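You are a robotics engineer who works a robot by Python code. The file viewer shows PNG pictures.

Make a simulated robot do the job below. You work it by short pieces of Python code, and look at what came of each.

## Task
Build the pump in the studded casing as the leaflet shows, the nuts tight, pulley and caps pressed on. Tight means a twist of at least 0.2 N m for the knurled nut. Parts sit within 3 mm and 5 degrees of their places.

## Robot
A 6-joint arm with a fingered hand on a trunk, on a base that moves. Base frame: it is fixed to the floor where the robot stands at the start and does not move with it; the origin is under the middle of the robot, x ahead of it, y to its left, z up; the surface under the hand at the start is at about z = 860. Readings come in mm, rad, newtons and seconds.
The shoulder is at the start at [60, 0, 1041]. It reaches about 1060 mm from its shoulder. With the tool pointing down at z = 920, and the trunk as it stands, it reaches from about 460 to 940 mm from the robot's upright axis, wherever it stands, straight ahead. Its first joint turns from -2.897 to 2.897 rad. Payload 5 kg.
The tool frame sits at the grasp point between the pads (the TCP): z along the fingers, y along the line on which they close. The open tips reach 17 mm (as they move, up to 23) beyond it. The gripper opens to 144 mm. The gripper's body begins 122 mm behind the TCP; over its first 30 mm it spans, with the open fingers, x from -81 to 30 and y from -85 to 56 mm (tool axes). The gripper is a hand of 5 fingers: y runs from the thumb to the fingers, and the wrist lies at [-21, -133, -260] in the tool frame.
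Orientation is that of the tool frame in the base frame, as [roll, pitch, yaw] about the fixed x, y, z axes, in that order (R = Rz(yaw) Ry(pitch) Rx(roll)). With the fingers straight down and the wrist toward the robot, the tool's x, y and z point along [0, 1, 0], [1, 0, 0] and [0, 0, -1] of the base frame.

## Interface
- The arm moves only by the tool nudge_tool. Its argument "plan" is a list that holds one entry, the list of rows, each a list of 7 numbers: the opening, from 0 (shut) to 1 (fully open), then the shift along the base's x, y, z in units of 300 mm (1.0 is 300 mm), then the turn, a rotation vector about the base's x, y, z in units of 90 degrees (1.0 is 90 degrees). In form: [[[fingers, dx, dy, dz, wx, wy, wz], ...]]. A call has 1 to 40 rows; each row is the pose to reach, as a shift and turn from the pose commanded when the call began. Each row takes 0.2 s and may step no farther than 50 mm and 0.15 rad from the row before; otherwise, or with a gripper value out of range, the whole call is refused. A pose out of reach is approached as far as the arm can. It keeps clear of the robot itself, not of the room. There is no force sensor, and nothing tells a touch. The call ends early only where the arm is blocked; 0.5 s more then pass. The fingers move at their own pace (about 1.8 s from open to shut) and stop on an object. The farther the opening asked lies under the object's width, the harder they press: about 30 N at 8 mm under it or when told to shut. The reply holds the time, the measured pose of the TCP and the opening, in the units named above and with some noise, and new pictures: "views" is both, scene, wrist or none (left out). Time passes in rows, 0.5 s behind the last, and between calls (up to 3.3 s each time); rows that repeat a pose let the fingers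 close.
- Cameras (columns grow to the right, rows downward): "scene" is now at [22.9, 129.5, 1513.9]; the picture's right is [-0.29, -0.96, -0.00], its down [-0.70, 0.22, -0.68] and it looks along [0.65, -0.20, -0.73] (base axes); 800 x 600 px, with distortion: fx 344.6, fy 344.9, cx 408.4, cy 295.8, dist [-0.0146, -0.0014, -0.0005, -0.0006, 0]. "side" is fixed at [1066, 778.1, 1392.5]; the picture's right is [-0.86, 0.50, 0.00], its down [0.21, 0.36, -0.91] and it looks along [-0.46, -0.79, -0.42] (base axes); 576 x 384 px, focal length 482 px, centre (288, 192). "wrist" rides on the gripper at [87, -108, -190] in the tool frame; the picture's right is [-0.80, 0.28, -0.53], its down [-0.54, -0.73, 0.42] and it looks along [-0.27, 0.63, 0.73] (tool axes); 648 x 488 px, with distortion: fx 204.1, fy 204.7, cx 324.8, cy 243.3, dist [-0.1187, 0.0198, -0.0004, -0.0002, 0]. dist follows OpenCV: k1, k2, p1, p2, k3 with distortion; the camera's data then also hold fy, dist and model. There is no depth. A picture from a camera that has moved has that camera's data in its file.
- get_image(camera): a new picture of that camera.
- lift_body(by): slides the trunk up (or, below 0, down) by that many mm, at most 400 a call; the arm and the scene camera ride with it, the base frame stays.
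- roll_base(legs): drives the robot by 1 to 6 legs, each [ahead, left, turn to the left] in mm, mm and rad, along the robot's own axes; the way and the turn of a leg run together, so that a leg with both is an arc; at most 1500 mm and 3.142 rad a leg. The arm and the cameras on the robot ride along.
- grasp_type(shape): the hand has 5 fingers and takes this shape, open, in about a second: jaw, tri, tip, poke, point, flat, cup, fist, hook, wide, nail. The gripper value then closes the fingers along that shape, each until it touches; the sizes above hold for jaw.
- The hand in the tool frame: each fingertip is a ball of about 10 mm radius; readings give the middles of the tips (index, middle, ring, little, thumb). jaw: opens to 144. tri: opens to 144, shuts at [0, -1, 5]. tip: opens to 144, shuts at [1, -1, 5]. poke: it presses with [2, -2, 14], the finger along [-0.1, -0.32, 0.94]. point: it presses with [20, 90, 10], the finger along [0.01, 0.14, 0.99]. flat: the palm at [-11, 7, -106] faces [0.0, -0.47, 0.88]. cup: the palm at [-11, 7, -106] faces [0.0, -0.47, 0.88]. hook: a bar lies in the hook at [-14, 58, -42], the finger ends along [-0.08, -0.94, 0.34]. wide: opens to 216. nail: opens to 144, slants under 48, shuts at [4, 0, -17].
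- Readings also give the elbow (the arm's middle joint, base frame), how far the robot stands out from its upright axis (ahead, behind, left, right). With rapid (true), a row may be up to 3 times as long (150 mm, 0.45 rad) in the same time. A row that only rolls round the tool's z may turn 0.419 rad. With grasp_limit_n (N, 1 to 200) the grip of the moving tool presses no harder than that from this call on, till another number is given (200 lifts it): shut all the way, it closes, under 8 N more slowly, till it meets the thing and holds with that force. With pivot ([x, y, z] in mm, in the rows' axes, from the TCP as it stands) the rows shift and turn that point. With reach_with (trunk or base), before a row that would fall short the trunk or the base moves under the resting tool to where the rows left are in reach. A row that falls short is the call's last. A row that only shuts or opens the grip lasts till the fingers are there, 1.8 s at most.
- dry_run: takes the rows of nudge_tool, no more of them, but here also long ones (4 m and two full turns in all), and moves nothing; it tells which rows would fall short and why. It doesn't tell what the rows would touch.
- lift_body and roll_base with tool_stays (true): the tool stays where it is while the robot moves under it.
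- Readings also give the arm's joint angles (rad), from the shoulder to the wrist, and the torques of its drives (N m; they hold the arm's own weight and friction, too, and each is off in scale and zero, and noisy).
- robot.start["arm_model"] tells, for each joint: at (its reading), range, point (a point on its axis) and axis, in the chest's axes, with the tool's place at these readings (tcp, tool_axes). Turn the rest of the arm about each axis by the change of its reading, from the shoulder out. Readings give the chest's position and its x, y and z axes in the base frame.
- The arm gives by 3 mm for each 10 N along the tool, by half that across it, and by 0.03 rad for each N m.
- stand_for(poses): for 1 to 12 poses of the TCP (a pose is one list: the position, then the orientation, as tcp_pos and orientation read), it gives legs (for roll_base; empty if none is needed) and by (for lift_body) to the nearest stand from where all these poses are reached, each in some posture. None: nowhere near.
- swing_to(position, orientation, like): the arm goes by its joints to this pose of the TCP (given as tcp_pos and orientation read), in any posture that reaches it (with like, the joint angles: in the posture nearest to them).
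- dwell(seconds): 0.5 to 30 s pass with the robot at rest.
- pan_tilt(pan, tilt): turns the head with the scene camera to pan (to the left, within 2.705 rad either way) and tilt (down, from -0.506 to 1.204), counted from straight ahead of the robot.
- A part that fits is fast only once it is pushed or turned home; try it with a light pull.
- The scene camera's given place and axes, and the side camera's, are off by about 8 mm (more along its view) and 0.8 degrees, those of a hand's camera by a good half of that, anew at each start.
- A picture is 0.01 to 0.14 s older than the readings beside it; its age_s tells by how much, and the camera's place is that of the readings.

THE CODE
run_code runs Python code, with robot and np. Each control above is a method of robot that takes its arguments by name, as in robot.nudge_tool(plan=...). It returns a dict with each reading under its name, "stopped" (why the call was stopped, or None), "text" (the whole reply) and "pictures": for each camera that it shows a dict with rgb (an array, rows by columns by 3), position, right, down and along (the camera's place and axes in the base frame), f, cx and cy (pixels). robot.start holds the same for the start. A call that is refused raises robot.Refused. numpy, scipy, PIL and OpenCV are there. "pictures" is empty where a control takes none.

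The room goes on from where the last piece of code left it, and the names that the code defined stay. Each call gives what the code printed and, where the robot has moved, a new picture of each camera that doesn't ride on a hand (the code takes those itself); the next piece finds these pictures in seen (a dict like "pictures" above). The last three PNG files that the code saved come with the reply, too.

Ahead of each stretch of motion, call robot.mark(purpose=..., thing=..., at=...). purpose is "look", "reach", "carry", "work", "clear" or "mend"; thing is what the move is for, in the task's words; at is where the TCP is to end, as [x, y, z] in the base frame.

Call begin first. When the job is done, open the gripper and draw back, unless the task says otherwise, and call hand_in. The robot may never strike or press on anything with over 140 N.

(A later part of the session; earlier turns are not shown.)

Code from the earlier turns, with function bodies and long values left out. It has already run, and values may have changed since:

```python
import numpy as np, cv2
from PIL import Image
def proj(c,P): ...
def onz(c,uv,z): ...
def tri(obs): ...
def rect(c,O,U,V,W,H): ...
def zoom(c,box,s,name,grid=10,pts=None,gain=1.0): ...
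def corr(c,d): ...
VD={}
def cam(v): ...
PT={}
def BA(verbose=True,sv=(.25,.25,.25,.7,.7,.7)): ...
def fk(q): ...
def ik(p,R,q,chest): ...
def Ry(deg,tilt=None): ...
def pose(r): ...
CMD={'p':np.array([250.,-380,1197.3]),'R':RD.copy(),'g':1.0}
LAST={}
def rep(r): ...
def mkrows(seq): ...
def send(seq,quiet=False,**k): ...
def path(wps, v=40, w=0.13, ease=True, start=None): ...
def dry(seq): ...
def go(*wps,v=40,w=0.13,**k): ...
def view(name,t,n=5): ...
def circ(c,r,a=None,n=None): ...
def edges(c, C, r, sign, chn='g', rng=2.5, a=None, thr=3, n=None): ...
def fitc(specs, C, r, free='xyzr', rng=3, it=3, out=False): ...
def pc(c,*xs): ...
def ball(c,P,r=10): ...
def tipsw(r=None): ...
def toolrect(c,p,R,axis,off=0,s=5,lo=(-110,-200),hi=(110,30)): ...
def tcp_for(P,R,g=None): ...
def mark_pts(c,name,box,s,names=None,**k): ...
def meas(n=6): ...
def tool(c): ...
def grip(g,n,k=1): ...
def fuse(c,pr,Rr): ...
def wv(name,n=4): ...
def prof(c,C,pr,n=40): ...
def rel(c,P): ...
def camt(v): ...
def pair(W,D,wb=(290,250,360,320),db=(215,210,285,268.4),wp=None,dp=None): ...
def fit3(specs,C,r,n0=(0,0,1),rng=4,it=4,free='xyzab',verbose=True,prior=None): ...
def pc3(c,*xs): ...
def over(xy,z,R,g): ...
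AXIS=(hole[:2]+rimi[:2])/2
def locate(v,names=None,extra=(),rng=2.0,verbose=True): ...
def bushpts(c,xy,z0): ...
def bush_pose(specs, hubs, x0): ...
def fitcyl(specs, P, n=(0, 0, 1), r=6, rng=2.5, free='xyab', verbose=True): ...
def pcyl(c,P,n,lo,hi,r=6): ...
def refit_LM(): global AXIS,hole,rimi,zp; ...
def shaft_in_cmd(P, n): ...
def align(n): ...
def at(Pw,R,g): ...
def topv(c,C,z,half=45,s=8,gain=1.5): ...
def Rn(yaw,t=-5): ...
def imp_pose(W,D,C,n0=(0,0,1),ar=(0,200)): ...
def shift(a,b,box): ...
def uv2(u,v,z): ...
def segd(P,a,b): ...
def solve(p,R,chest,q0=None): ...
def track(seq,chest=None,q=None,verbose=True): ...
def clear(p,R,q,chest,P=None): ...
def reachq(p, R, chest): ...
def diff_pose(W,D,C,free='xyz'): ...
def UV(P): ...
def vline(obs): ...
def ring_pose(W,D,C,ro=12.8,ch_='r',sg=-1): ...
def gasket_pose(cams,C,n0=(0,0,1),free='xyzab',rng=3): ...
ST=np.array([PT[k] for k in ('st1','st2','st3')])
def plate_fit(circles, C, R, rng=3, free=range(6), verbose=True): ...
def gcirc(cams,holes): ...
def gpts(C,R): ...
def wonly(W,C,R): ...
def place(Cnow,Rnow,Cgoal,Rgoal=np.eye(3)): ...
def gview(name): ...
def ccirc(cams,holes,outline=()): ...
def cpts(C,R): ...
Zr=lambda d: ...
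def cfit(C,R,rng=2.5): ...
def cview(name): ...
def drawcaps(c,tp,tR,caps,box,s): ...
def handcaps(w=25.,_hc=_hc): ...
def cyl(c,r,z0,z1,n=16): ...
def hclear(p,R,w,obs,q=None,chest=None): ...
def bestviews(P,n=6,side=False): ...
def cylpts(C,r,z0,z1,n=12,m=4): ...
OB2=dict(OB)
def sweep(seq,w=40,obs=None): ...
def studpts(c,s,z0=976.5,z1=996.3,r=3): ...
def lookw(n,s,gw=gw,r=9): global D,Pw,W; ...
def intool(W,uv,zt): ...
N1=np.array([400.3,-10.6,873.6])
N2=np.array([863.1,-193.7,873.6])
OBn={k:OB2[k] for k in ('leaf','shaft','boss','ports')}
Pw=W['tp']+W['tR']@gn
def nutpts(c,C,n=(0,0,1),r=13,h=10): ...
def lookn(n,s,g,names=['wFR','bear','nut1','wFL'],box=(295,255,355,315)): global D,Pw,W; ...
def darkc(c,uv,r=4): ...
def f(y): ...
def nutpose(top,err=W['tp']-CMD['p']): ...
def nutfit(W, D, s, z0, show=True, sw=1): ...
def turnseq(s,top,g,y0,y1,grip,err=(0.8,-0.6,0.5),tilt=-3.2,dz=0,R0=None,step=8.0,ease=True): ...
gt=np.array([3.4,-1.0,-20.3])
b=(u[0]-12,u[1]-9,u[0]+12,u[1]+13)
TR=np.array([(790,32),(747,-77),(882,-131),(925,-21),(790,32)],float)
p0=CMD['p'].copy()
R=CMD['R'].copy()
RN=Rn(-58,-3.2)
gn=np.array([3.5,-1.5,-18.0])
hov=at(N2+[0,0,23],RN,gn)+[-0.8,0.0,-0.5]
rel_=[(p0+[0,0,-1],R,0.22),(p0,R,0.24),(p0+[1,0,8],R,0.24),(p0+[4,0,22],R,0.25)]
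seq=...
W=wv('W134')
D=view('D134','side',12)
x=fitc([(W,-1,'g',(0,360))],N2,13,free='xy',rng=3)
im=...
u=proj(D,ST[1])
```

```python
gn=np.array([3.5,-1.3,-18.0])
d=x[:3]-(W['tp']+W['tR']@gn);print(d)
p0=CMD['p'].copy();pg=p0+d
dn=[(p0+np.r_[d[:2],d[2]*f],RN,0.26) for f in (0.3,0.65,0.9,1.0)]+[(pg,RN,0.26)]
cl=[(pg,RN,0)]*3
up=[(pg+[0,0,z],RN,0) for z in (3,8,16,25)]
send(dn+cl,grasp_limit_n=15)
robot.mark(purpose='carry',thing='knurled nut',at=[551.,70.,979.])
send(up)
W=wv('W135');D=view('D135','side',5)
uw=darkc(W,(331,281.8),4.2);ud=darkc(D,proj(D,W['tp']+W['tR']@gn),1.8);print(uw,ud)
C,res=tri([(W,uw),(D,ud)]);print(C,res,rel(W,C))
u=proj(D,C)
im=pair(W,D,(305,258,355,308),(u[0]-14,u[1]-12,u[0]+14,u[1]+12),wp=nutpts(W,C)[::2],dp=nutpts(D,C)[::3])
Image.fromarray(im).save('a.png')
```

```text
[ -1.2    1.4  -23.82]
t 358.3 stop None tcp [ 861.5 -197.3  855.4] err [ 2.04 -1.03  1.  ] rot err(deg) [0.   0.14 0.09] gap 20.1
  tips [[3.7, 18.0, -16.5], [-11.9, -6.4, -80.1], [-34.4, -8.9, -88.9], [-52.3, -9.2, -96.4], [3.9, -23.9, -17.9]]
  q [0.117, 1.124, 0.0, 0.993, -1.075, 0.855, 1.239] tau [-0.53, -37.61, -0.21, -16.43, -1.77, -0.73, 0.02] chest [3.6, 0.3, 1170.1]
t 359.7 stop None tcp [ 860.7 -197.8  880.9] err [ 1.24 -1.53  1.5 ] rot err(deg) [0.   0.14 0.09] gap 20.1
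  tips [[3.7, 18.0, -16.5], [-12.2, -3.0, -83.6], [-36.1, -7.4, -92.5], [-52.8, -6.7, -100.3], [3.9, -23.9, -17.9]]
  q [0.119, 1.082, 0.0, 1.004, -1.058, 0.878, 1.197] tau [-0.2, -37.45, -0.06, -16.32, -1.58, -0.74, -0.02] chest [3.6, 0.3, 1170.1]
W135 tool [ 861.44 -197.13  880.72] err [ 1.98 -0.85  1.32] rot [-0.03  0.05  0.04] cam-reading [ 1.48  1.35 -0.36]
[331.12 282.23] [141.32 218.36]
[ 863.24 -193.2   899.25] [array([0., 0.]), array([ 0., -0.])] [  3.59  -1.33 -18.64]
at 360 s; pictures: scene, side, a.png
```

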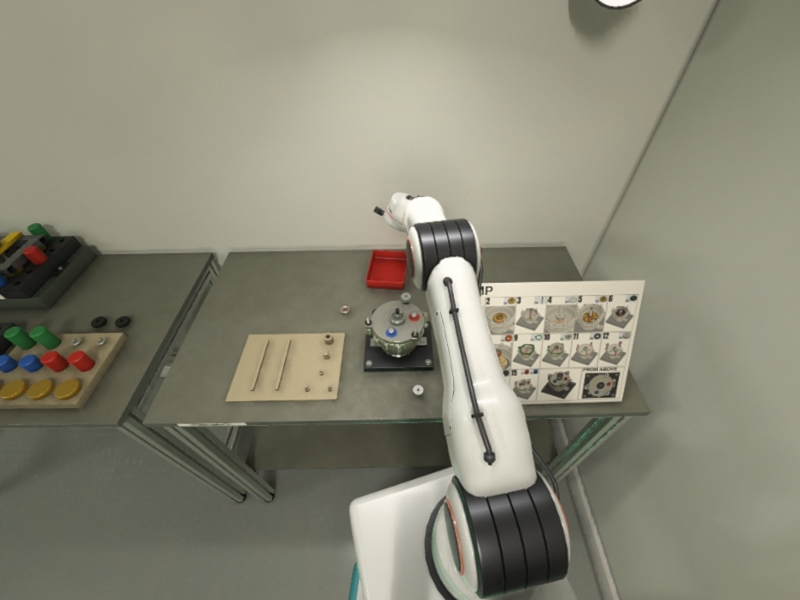

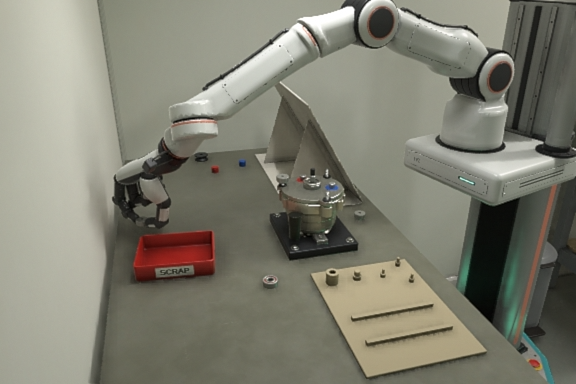

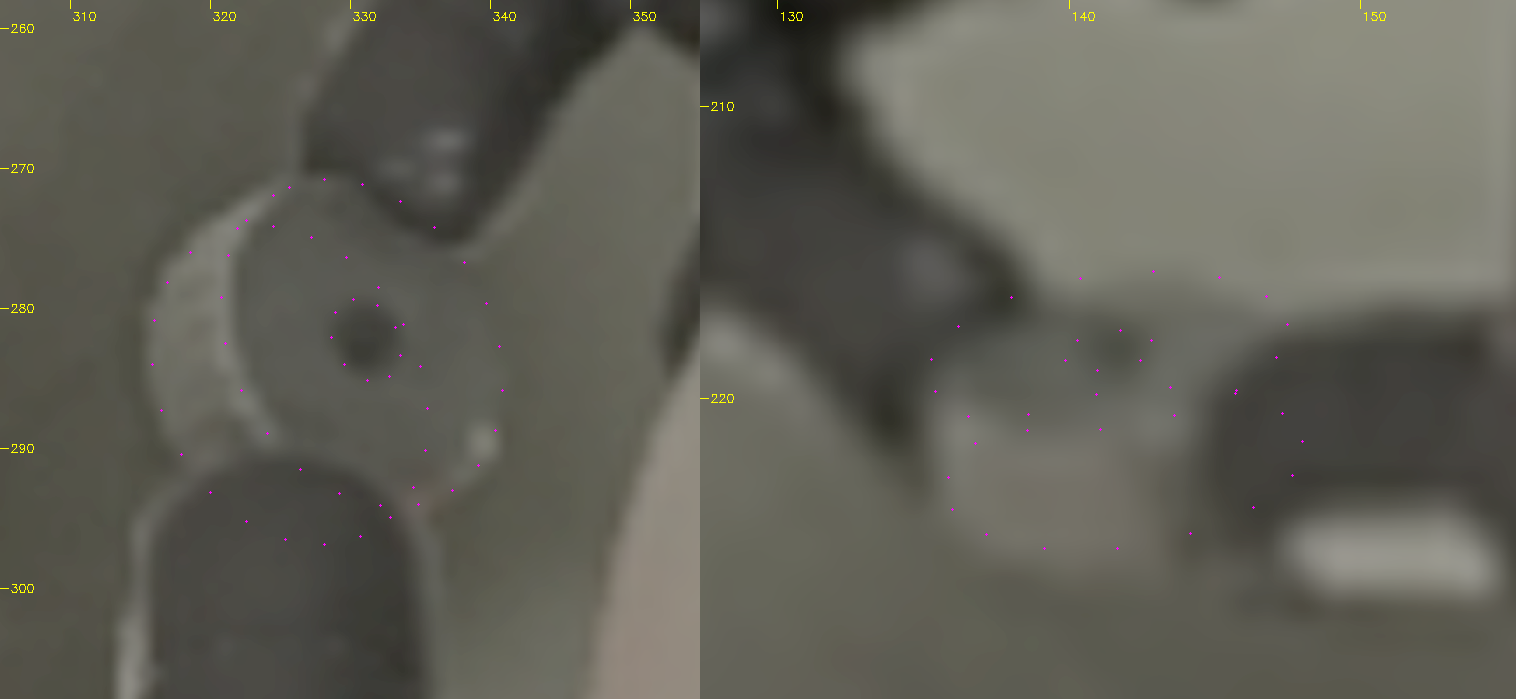

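```python
gn2=np.array([3.6,-1.2,-18.5]);RA=Rn(-128,-3.2)
OB2['st2']=cylpts(ST[1],13,985,998.5,16,3)
ph=at([ST[0][0],ST[0][1],996.3+4+13.3],RA,gn2)+[-0.9,1.0,-0.5]
seq=path([((850,-185,935),Rn(-62,-3.2),0),((700,30,1012),Rn(-100,-3.2),0),(ph+[28,18,22],Rn(-125,-3.2),0),(ph+[2,1.5,9],RA,0),(ph,RA,0)],v=40,w=0.12)
sweep(seq,26);print(ph)
send(seq,grasp_limit_n=15)
lookn(136,ST[0],gn2)
uw=darkc(W,(331,281.8),4.2);ud=darkc(D,proj(D,Pw),1.8);print(uw,ud)
C,res=tri([(W,uw),(D,ud)]);print(C,res,rel(W,C))
```

```text
15 rows {'leaf': (112, 0), 'shaft': (21, 14), 'boss': (24, 14), 'ports': (24, 14), 'cover': (25, 14), 'st1': (12, 14), 'st2': (66, 10), 'st3': (63, 14), 'tray': (26, 0)} q [-0.34  0.6   0.    1.56 -0.99  1.96  2.04] step 0.13
[549.67  70.9  994.7 ]
t 363.2 stop None tcp [550.4  70.6 994.8] err [ 0.73 -0.3   0.1 ] rot err(deg) [ 0.    0.07 -0.04] gap 20.1
  tips [[3.7, 18.0, -16.5], [-12.2, -3.0, -83.6], [-36.1, -7.4, -92.5], [-52.8, -6.7, -100.3], [3.9, -23.9, -17.9]]
  q [-0.339, 0.604, 0.0, 1.546, -0.998, 1.965, 2.03] tau [-1.0, -27.52, 0.23, -11.81, -1.25, 1.01, 0.05] chest [2.5, 0.5, 1172.0]
W136 tool [551.08  69.85 994.38] err [ 1.41 -1.05 -0.31] rot [-0.    0.11 -0.06] cam-reading [ 1.36 -1.5  -0.83]
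W136 located by 2 d [ 1.88  0.17 -0.9  -0.21  0.13  2.5 ] res 0.1 tool [550.17  70.88 995.96] err [ 0.49 -0.02  1.26]
nut top [ 554.41   70.42 1014.35] stud [554.78  69.44 996.28]
code184:6: RuntimeWarning: invalid value encountered in divide
  uv=np.array([(w*x).sum(),(w*y).sum()])/w.sum()
numpy/_core/fromnumeric.py:3860: RuntimeWarning: Mean of empty slice.
  return _methods._mean(a, axis=axis, dtype=dtype,
numpy/_core/_methods.py:144: RuntimeWarning: invalid value encountered in scalar divide
  ret = ret.dtype.type(ret / rcount)
[331.01 282.26] [nan nan]
[nan nan nan] [array([nan, nan]), array([nan, nan])] [nan nan nan]
at 363 s; pictures: scene, side, a.png, b.png
```

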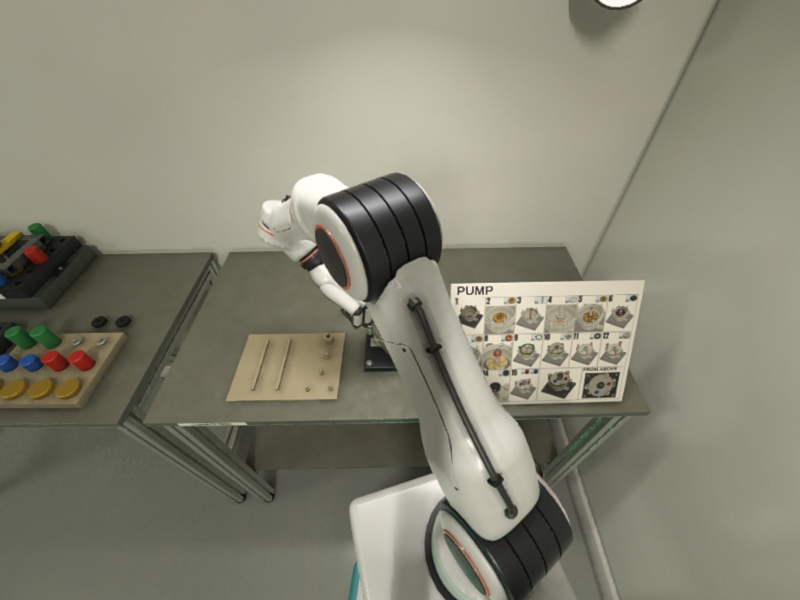

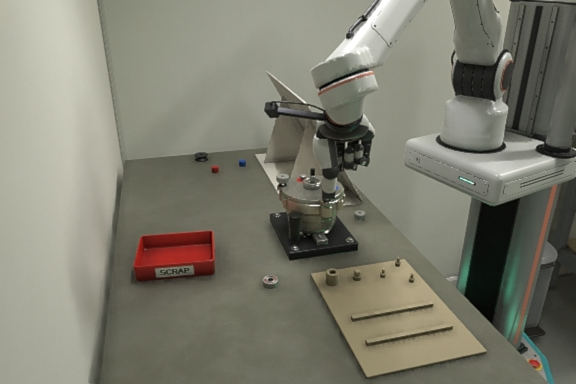

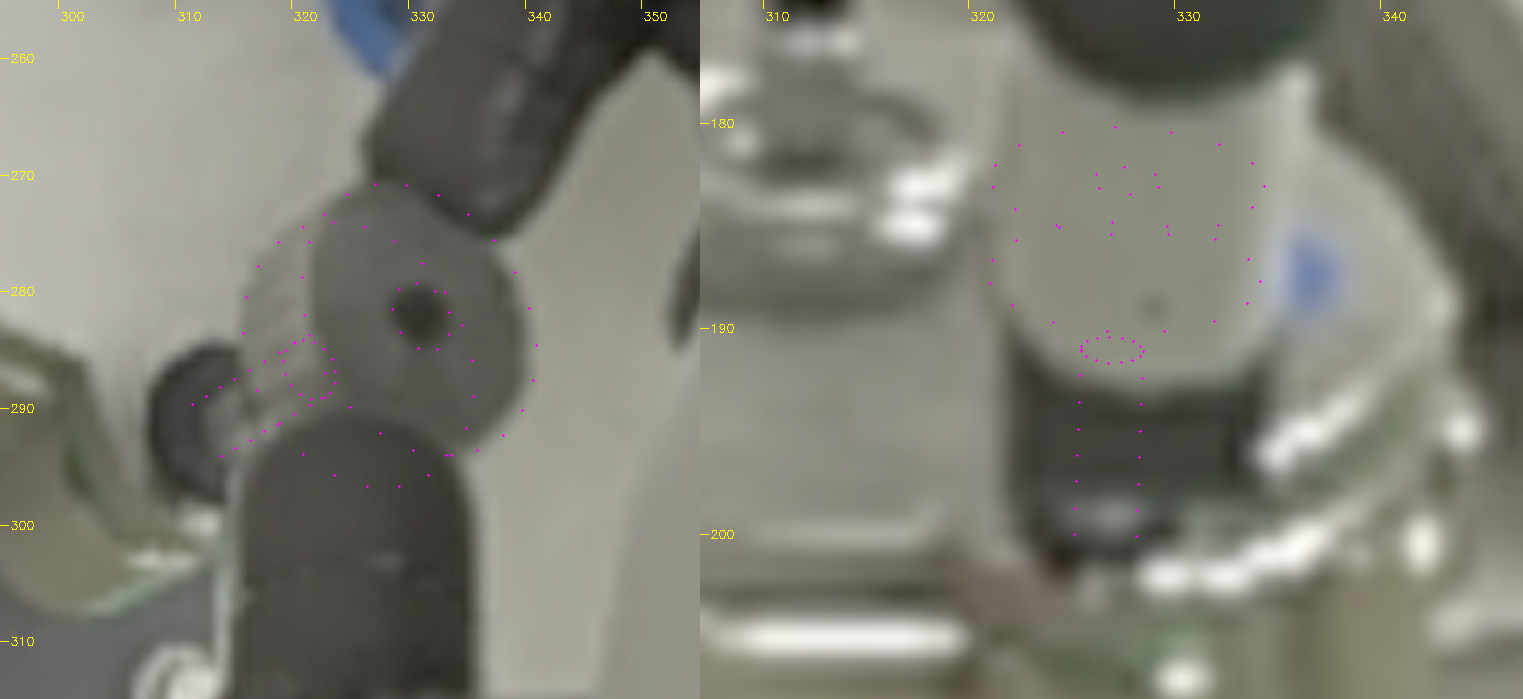

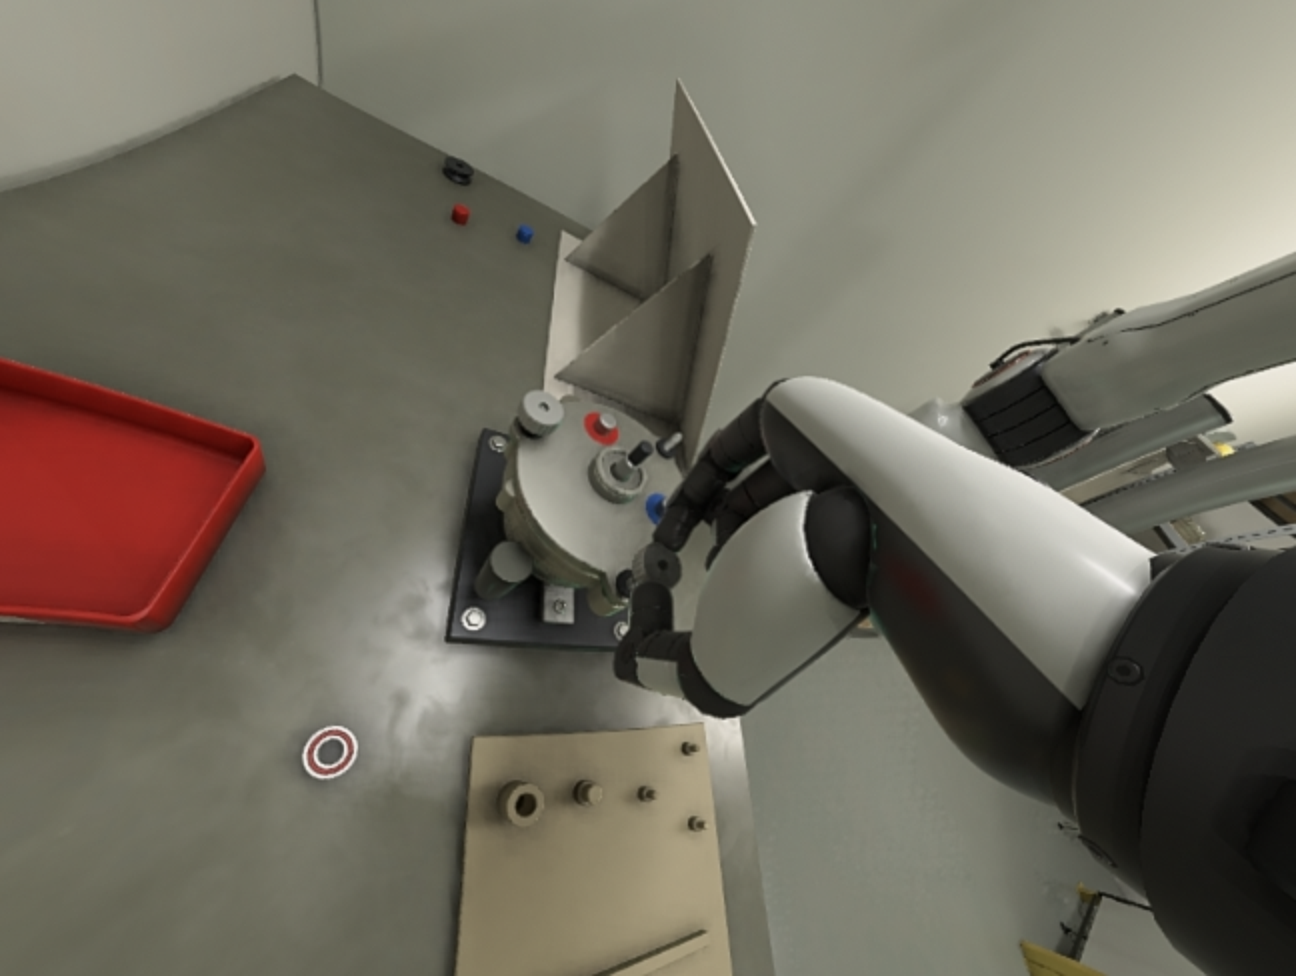

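```python
p0=CMD['p']+[0.1,-0.4,0]
send([(p0-[0,0,dz],RA,0) for dz in (2.5,5,7.5,10.5,13.5,16,17.5)])
lookn(137,ST[0],gn2)
```

```text
t 364.7 stop None tcp [549.7  70.  979.4] err [-0.07 -0.5   2.2 ] rot err(deg) [-0.09  0.14 -0.04] gap 19.8
  tips [[4.7, 19.2, -15.4], [-12.2, -3.0, -83.6], [-36.1, -7.4, -92.5], [-52.8, -6.7, -100.3], [2.6, -22.3, -18.9]]
  q [-0.339, 0.627, 0.0, 1.553, -0.979, 1.927, 2.061] tau [-0.83, -25.55, -0.32, -11.53, -0.85, 0.59, -0.05] chest [2.0, 0.4, 1172.0]
W137 tool [550.35  69.62 979.11] err [ 0.58 -0.88  1.92] rot [-0.08  0.19 -0.04] cam-reading [ 1.3  -0.75 -0.58]
W137 located by 2 d [-1.09 -0.26 -1.83  0.08  7.62  0.12] res 0.1 tool [552.34  69.73 979.9 ] err [ 2.57 -0.77  2.7 ]
nut top [556.61  69.29 998.29] stud [554.78  69.44 996.28]
at 365 s; pictures: scene, side, a.png, b.png
```

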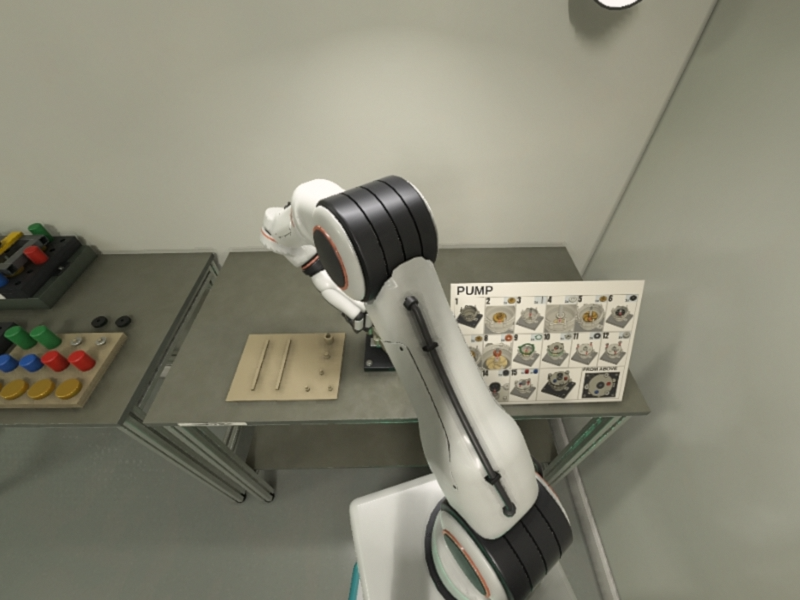

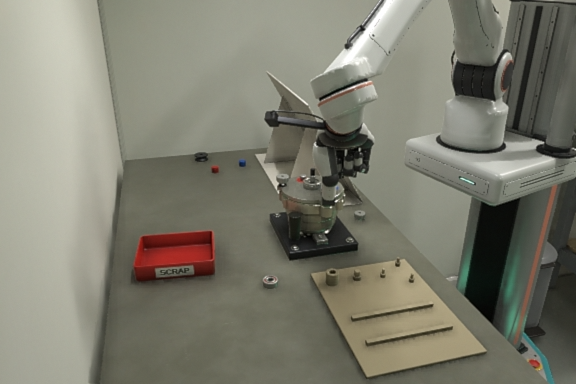

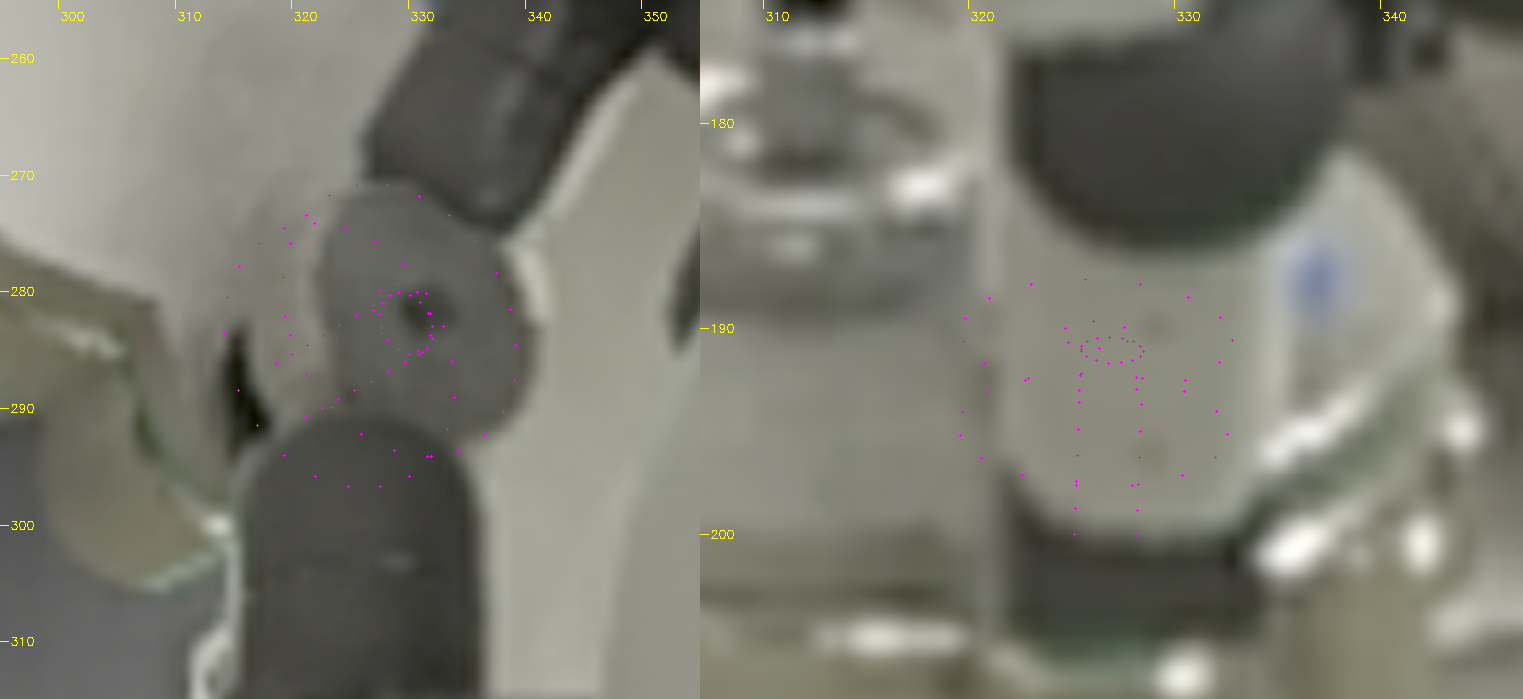

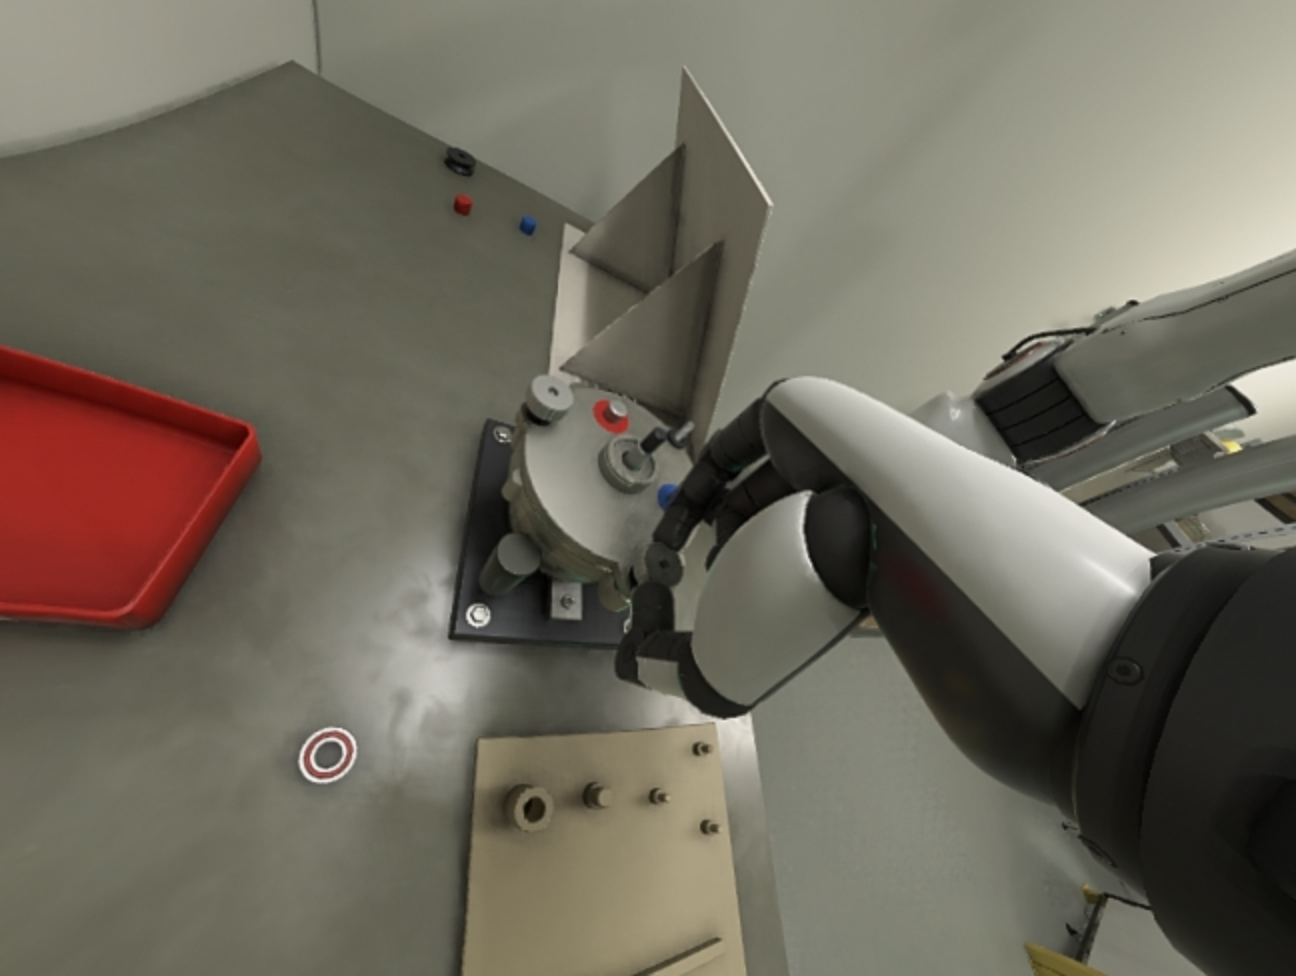

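```python
VD['W137']=np.zeros(6)
gt=np.array([3.5,-1.2,-19.3])
seq=turnseq(ST[0],996.3,gt,-128,-206,0,dz=-0.3)
print(seq[0][0],CMD['p'],seq[-1][0]);sweep(seq,28,OBn)
robot.mark(purpose='work',thing='knurled nut',at=[float(x) for x in seq[-1][0]])
send(seq,grasp_limit_n=20)
lookn(138,ST[0],gt)
pl=np.array([PT[k][:2] for k in ('pFL','pFR','pBR','pBL','pFL')])
OB2['plate']=np.vstack([np.c_[np.linspace(pl[i],pl[i+1],40),np.full(40,z)] for i in range(4) for z in (862,870,878)])
OB2['casing']=np.vstack([cylpts(AXIS,52,885,930,40,5),cylpts(AXIS,64,935,976.5,48,5)]+[cylpts(s,12,945,978,12,4) for s in ST]+[cylpts(AXIS+np.array([np.cos(t),np.sin(t),0])[:len(AXIS)]*72,11,945,965,12,3) for t in np.radians([-84,150])])
ch=np.array(LAST['chest position'])
for yaw in range(-70,-231,-10):
    R=Rn(yaw,-3.2);p=at(N1,R,gn);q,e=ik(p,R,np.array([-0.1,0.5,0,1.9,-0.9,1.6,2.2]),ch)
    print(yaw,q.round(2),round(e,1),hclear(p,R,36,{k:OB2[k] for k in ('leaf','plate','casing','shaft','st3')},q,ch))
```

```text
[549.86  70.69 976.58] [549.77  70.5  977.2 ] [553.47  74.19 976.3 ]
11 rows {'leaf': (121, 0), 'shaft': (17, 0), 'boss': (14, 0), 'ports': (10, 0)} q [-0.04  0.73  0.    1.4  -0.36  2.03  2.88] step 0.11
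t 367.2 stop None tcp [554.5  75.4 978.9] err [1.03 1.21 2.6 ] rot err(deg) [-0.26  0.11  0.32] gap 19.4
  tips [[5.2, 17.9, -16.1], [-12.2, -3.0, -83.6], [-36.1, -7.4, -92.5], [-52.8, -6.7, -100.3], [2.6, -22.3, -18.9]]
  q [-0.045, 0.726, 0.0, 1.384, -0.377, 2.049, 2.878] tau [-0.55, -25.71, -0.03, -9.53, 1.07, 2.28, 0.06] chest [0.7, -0.8, 1171.5]
W138 tool [555.39  74.45 978.48] err [1.92 0.27 2.18] rot [-0.21  0.06  0.24] cam-reading [ 1.78 -1.89 -0.84]
W138 located by 2 d [ 0.31 -0.84  0.1   0.04  0.2   0.  ] res 0.21 tool [554.65  74.61 978.97] err [1.18 0.43 2.67]
nut top [555.2   70.54 998.18] stud [554.78  69.44 996.28]
-70 [-0.42  0.32  0.    2.56 -1.45  0.88  2.53] 0.0 {'leaf': 17, 'plate': 19, 'casing': 34, 'shaft': 104, 'st3': 44}
-80 [-0.42  0.36  0.    2.49 -1.29  0.95  2.49] 0.0 {'leaf': 7, 'plate': 26, 'casing': 40, 'shaft': 110, 'st3': 51}
-90 [-0.41  0.39  0.    2.42 -1.15  1.02  2.47] 0.0 {'leaf': -1, 'plate': 35, 'casing': 46, 'shaft': 96, 'st3': 56}
-100 [-0.38  0.43  0.    2.34 -1.04  1.1   2.46] 0.0 {'leaf': -6, 'plate': 43, 'casing': 44, 'shaft': 74, 'st3': 60}
-110 [-0.35  0.46  0.    2.28 -0.95  1.17  2.46] 0.0 {'leaf': 3, 'plate': 44, 'casing': 34, 'shaft': 51, 'st3': 61}
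-120 [-0.32  0.5   0.    2.21 -0.86  1.24  2.47] 0.0 {'leaf': 12, 'plate': 34, 'casing': 24, 'shaft': 28, 'st3': 60}
-130 [-0.28  0.53  0.    2.15 -0.78  1.31  2.49] 0.0 {'leaf': 20, 'plate': 25, 'casing': 14, 'shaft': 8, 'st3': 56}
-140 [-0.23  0.55  0.    2.1  -0.71  1.36  2.52] 0.0 {'leaf': 28, 'plate': 17, 'casing': 6, 'shaft': -1, 'st3': 50}
-150 [-0.18  0.58  0.    2.05 -0.64  1.41  2.56] 0.0 {'leaf': 35, 'plate': 9, 'casing': 2, 'shaft': 5, 'st3': 42}
-160 [-0.13  0.6   0.    2.02 -0.56  1.45  2.61] 0.0 {'leaf': 43, 'plate': 3, 'casing': 2, 'shaft': 25, 'st3': 32}
-170 [-0.08  0.61  0.    1.99 -0.49  1.47  2.66] 0.0 {'leaf': 50, 'plate': -2, 'casing': 1, 'shaft': 22, 'st3': 23}
-180 [-0.03  0.62  0.    1.97 -0.41  1.49  2.73] 0.0 {'leaf': 35, 'plate': -5, 'casing': -1, 'shaft': 12, 'st3': 15}
-190 [ 0.02  0.62  0.    1.97 -0.33  1.49  2.79] 0.0 {'leaf': 23, 'plate': -7, 'casing': -2, 'shaft': 8, 'st3': 4}
-200 [ 0.08  0.62  0.    1.97 -0.24  1.47  2.87] 0.0 {'leaf': 10, 'plate': -7, 'casing': -3, 'shaft': 11, 'st3': -4}
-210 [ 0.13  0.61  0.    1.98 -0.15  1.45  2.94] 0.0 {'leaf': -6, 'plate': -6, 'casing': 2, 'shaft': 21, 'st3': -9}
-220 [ 0.18  0.6   0.    2.01 -0.05  1.41  3.01] 0.0 {'leaf': -22, 'plate': -3, 'casing': 6, 'shaft': 35, 'st3': -7}
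-230 [0.23 0.58 0.   2.04 0.05 1.36 3.09] 0.0 {'leaf': -35, 'plate': 1, 'casing': 5, 'shaft': 40, 'st3': -3}
at 367 s; pictures: scene, side, a.png, b.png
```

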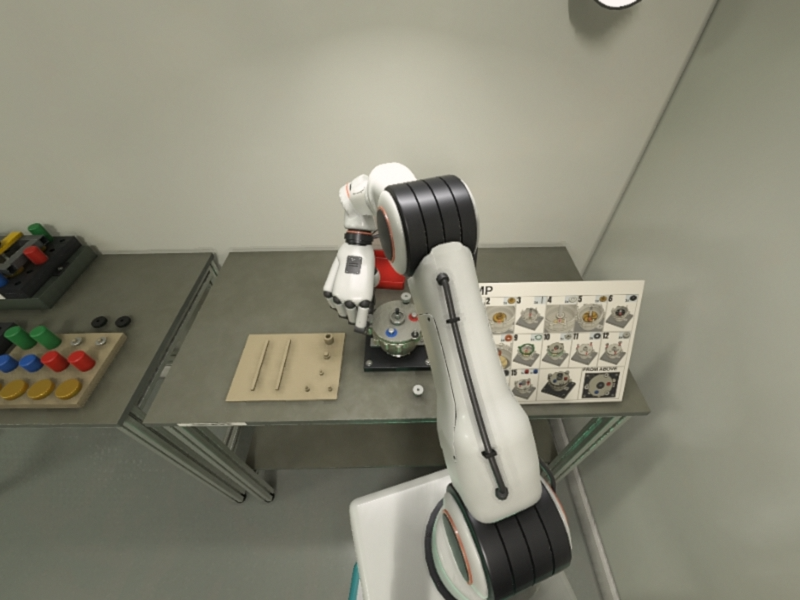

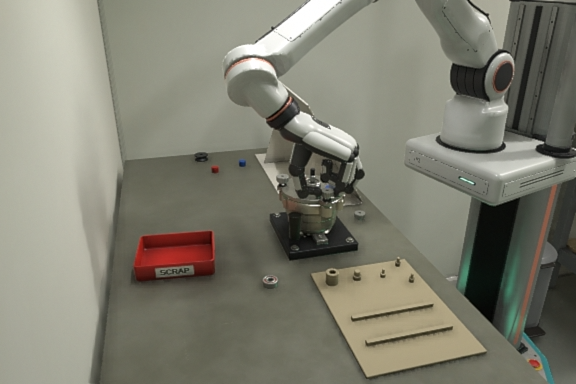

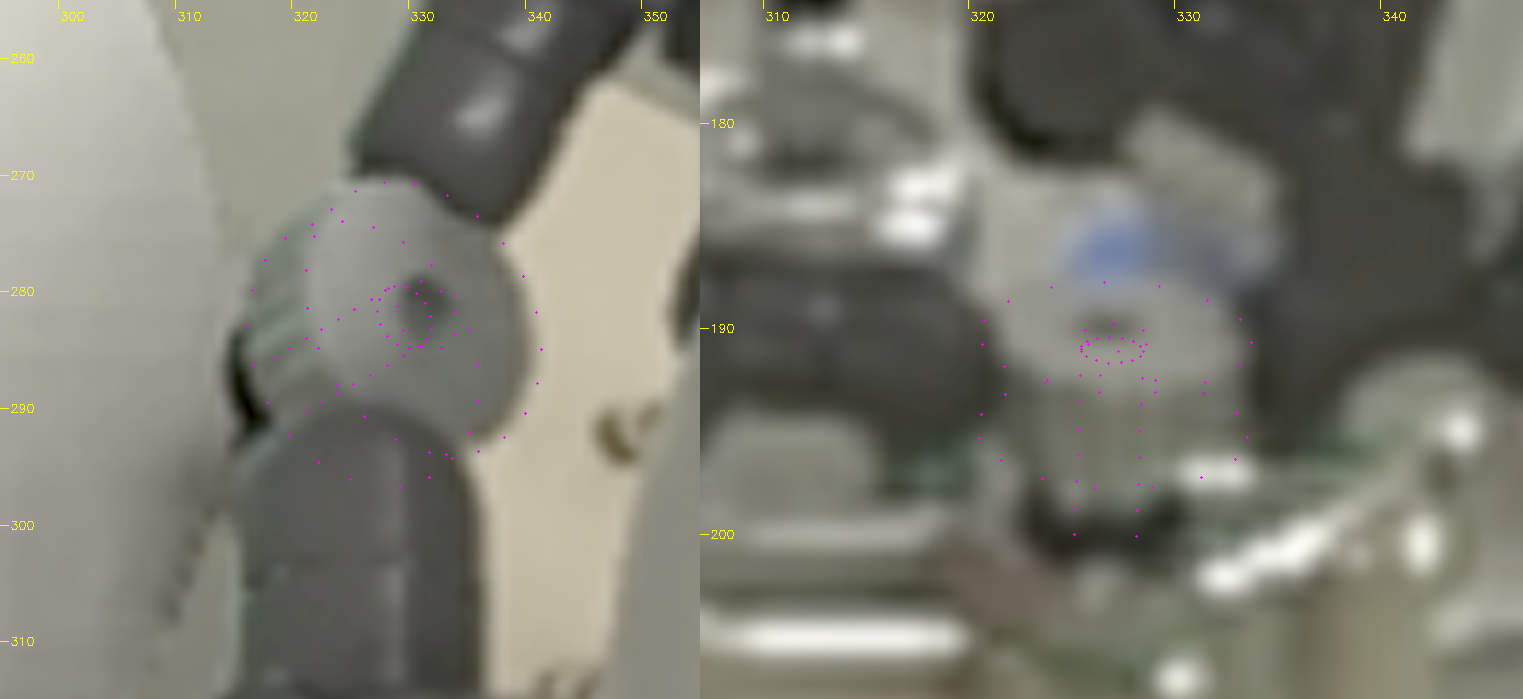

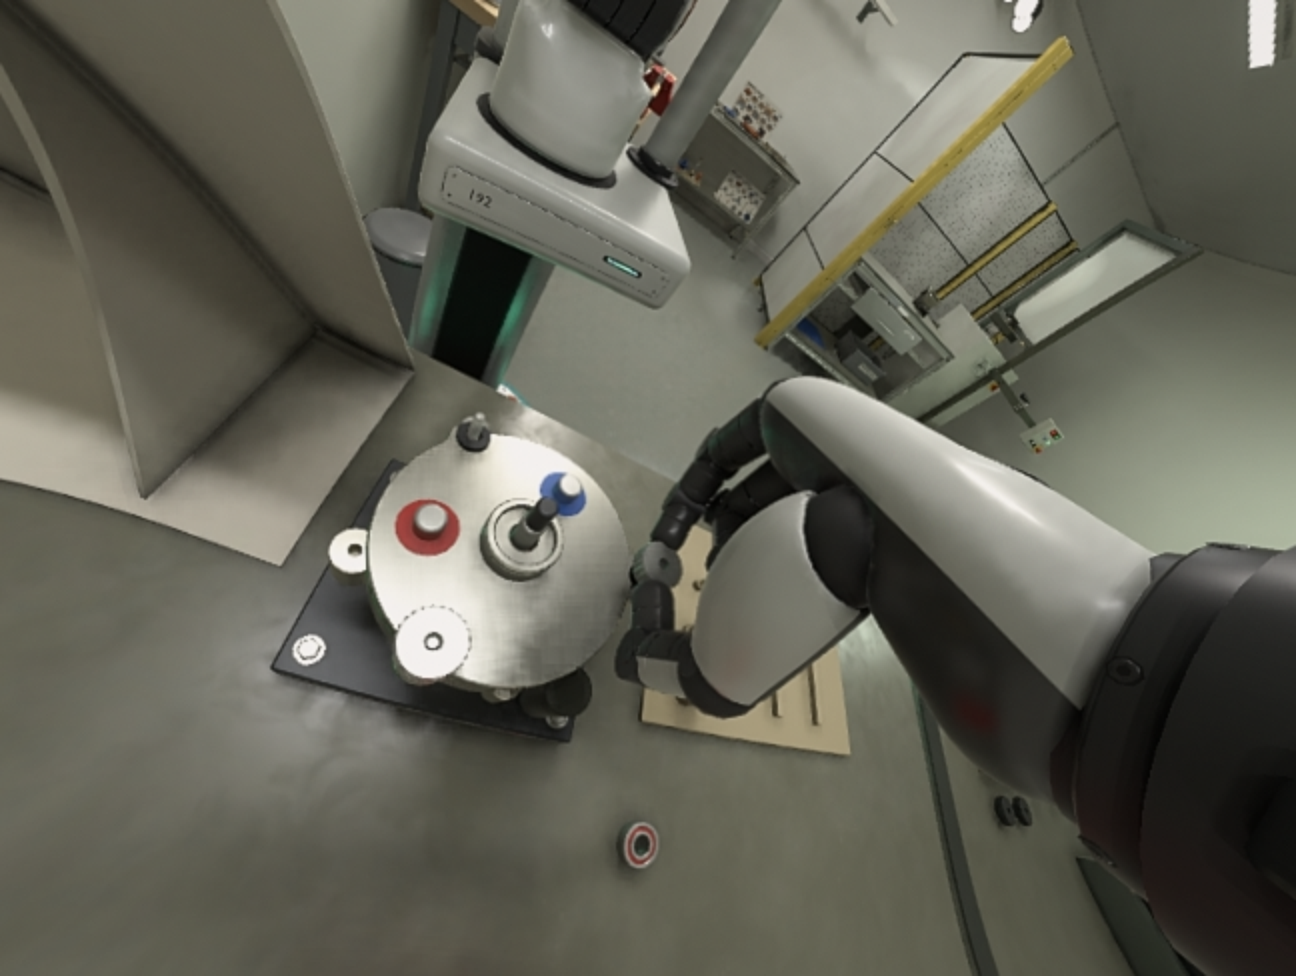

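```python
p0=CMD['p'].copy();R=CMD['R'].copy();RN=Rn(-123,-3.2)
OB2['st1']=cylpts(ST[0],13,985,998.5,16,3)
hov=at(N1+[0,0,23],RN,gn)+[-0.8,0.5,-0.5]
rel_=[(p0+[0,0,2.5],R,0.1),(p0+[0,0,3],R,0.24),(p0+[0,0,10],R,0.24),(p0+[-2,2,26],R,0.25)]
seq=path([(p0+[-35,20,42],Rn(-195,-3.2),0.25),((425,50,1000),Rn(-145,-3.2),0.25),(hov+[-1,10,50],Rn(-124,-3.2),0.25),(hov,RN,0.25)],v=38,w=0.14,start=rel_[-1])
sweep(rel_+seq+[(hov-[0,0,23],RN,0.25)],36);print(hov);dry(rel_+seq+[(hov-[0,0,23],RN,0.25)])
```

```text
19 rows {'leaf': (15, 18), 'shaft': (22, 18), 'boss': (33, 18), 'ports': (34, 18), 'cover': (7, 0), 'st1': (1, 0), 'st2': (60, 0), 'st3': (60, 18), 'tray': (193, 0), 'plate': (33, 18), 'casing': (8, 0)} q [-0.31  0.51  0.    2.19 -0.84  1.26  2.48] step 0.17
[395.31 -10.13 878.2 ]
every row is in reach
fingertips at the last pose, as now bent (base frame): [[391.0, -28.0, 873.0], [390.0, 2.0, 940.0], [372.0, 19.0, 949.0], [358.0, 29.0, 956.0], [411.0, 7.0, 874.0]]
at 367 s; pictures: scene, side
```

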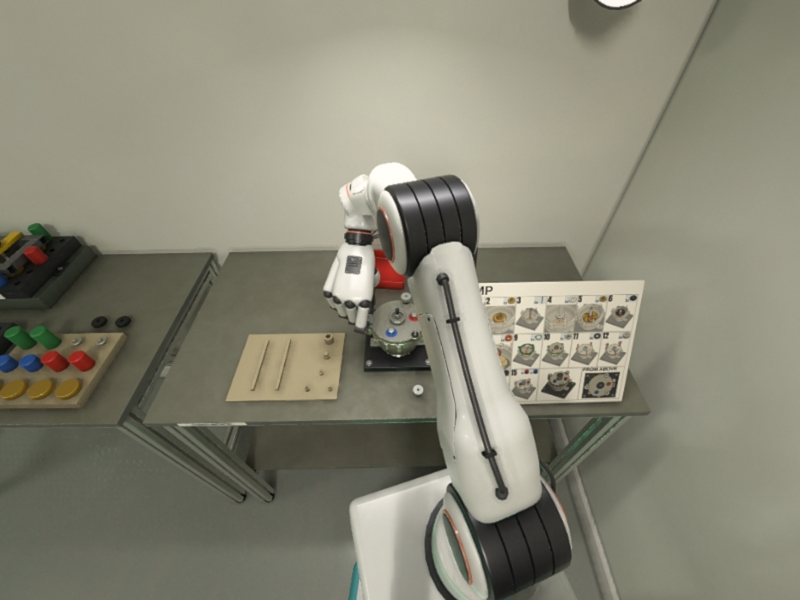

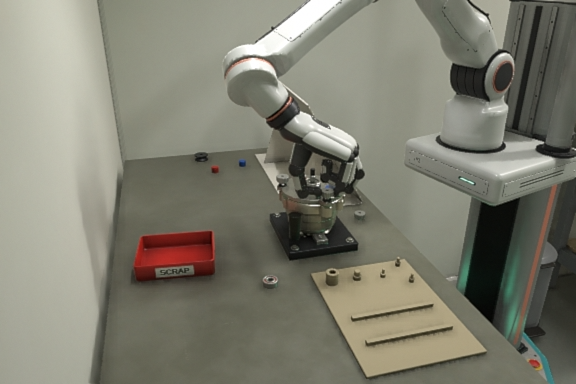

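```python
robot.mark(purpose='clear',thing='knurled nut',at=[float(x) for x in p0+[-2,2,26]])
send(rel_,quiet=True)
robot.mark(purpose='reach',thing='knurled nut',at=[float(x) for x in hov-[0,0,23]])
send(seq)
W=wv('W139');D=view('D139','side',12)
x=fitc([(W,-1,'g',(0,360))],N1,13,free='xy',rng=3)
print('nut in tool',rel(W,N1),rel(W,x))
u=proj(D,N1)
im=pair(W,D,(285,255,355,325),(u[0]-22,u[1]-25,u[0]+23,u[1]+12.5),wp=np.vstack([proj(W,circ(x[:3],13))[::3],proj(W,circ(x[:3],3.3))[::6]]),dp=proj(D,circ(x[:3],13))[::6])
Image.fromarray(im).save('a.png');Image.fromarray(W['rgb']).resize((1296,976)).save('b.png')
```

```text
t 372.7 stop None tcp [395.6 -11.8 877.1] err [ 0.29 -1.67 -1.1 ] rot err(deg) [-0.17  0.24  0.17] gap 35.5
  tips [[3.5, 27.6, -16.0], [-12.3, -6.1, -68.2], [-35.4, -10.1, -77.7], [-52.8, -11.5, -86.8], [3.0, -31.0, -18.2]]
  q [-0.304, 0.447, 0.0, 2.203, -0.85, 1.321, 2.428] tau [-0.28, -19.21, 0.03, -6.65, -0.67, 1.86, -0.01] chest [1.6, 1.5, 1171.7]
W139 tool [395.78 -11.2  877.19] err [ 0.47 -1.08 -1.01] rot [-0.19  0.25  0.14] cam-reading [0.36 1.19 0.19]
circle [401.47 -10.47 873.6   13.  ] n [61] res 0.22
nut in tool [ 3.47 -3.17  3.4 ] [ 4.38 -3.91  3.35]
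at 373 s; pictures: scene, side, a.png, b.png
```

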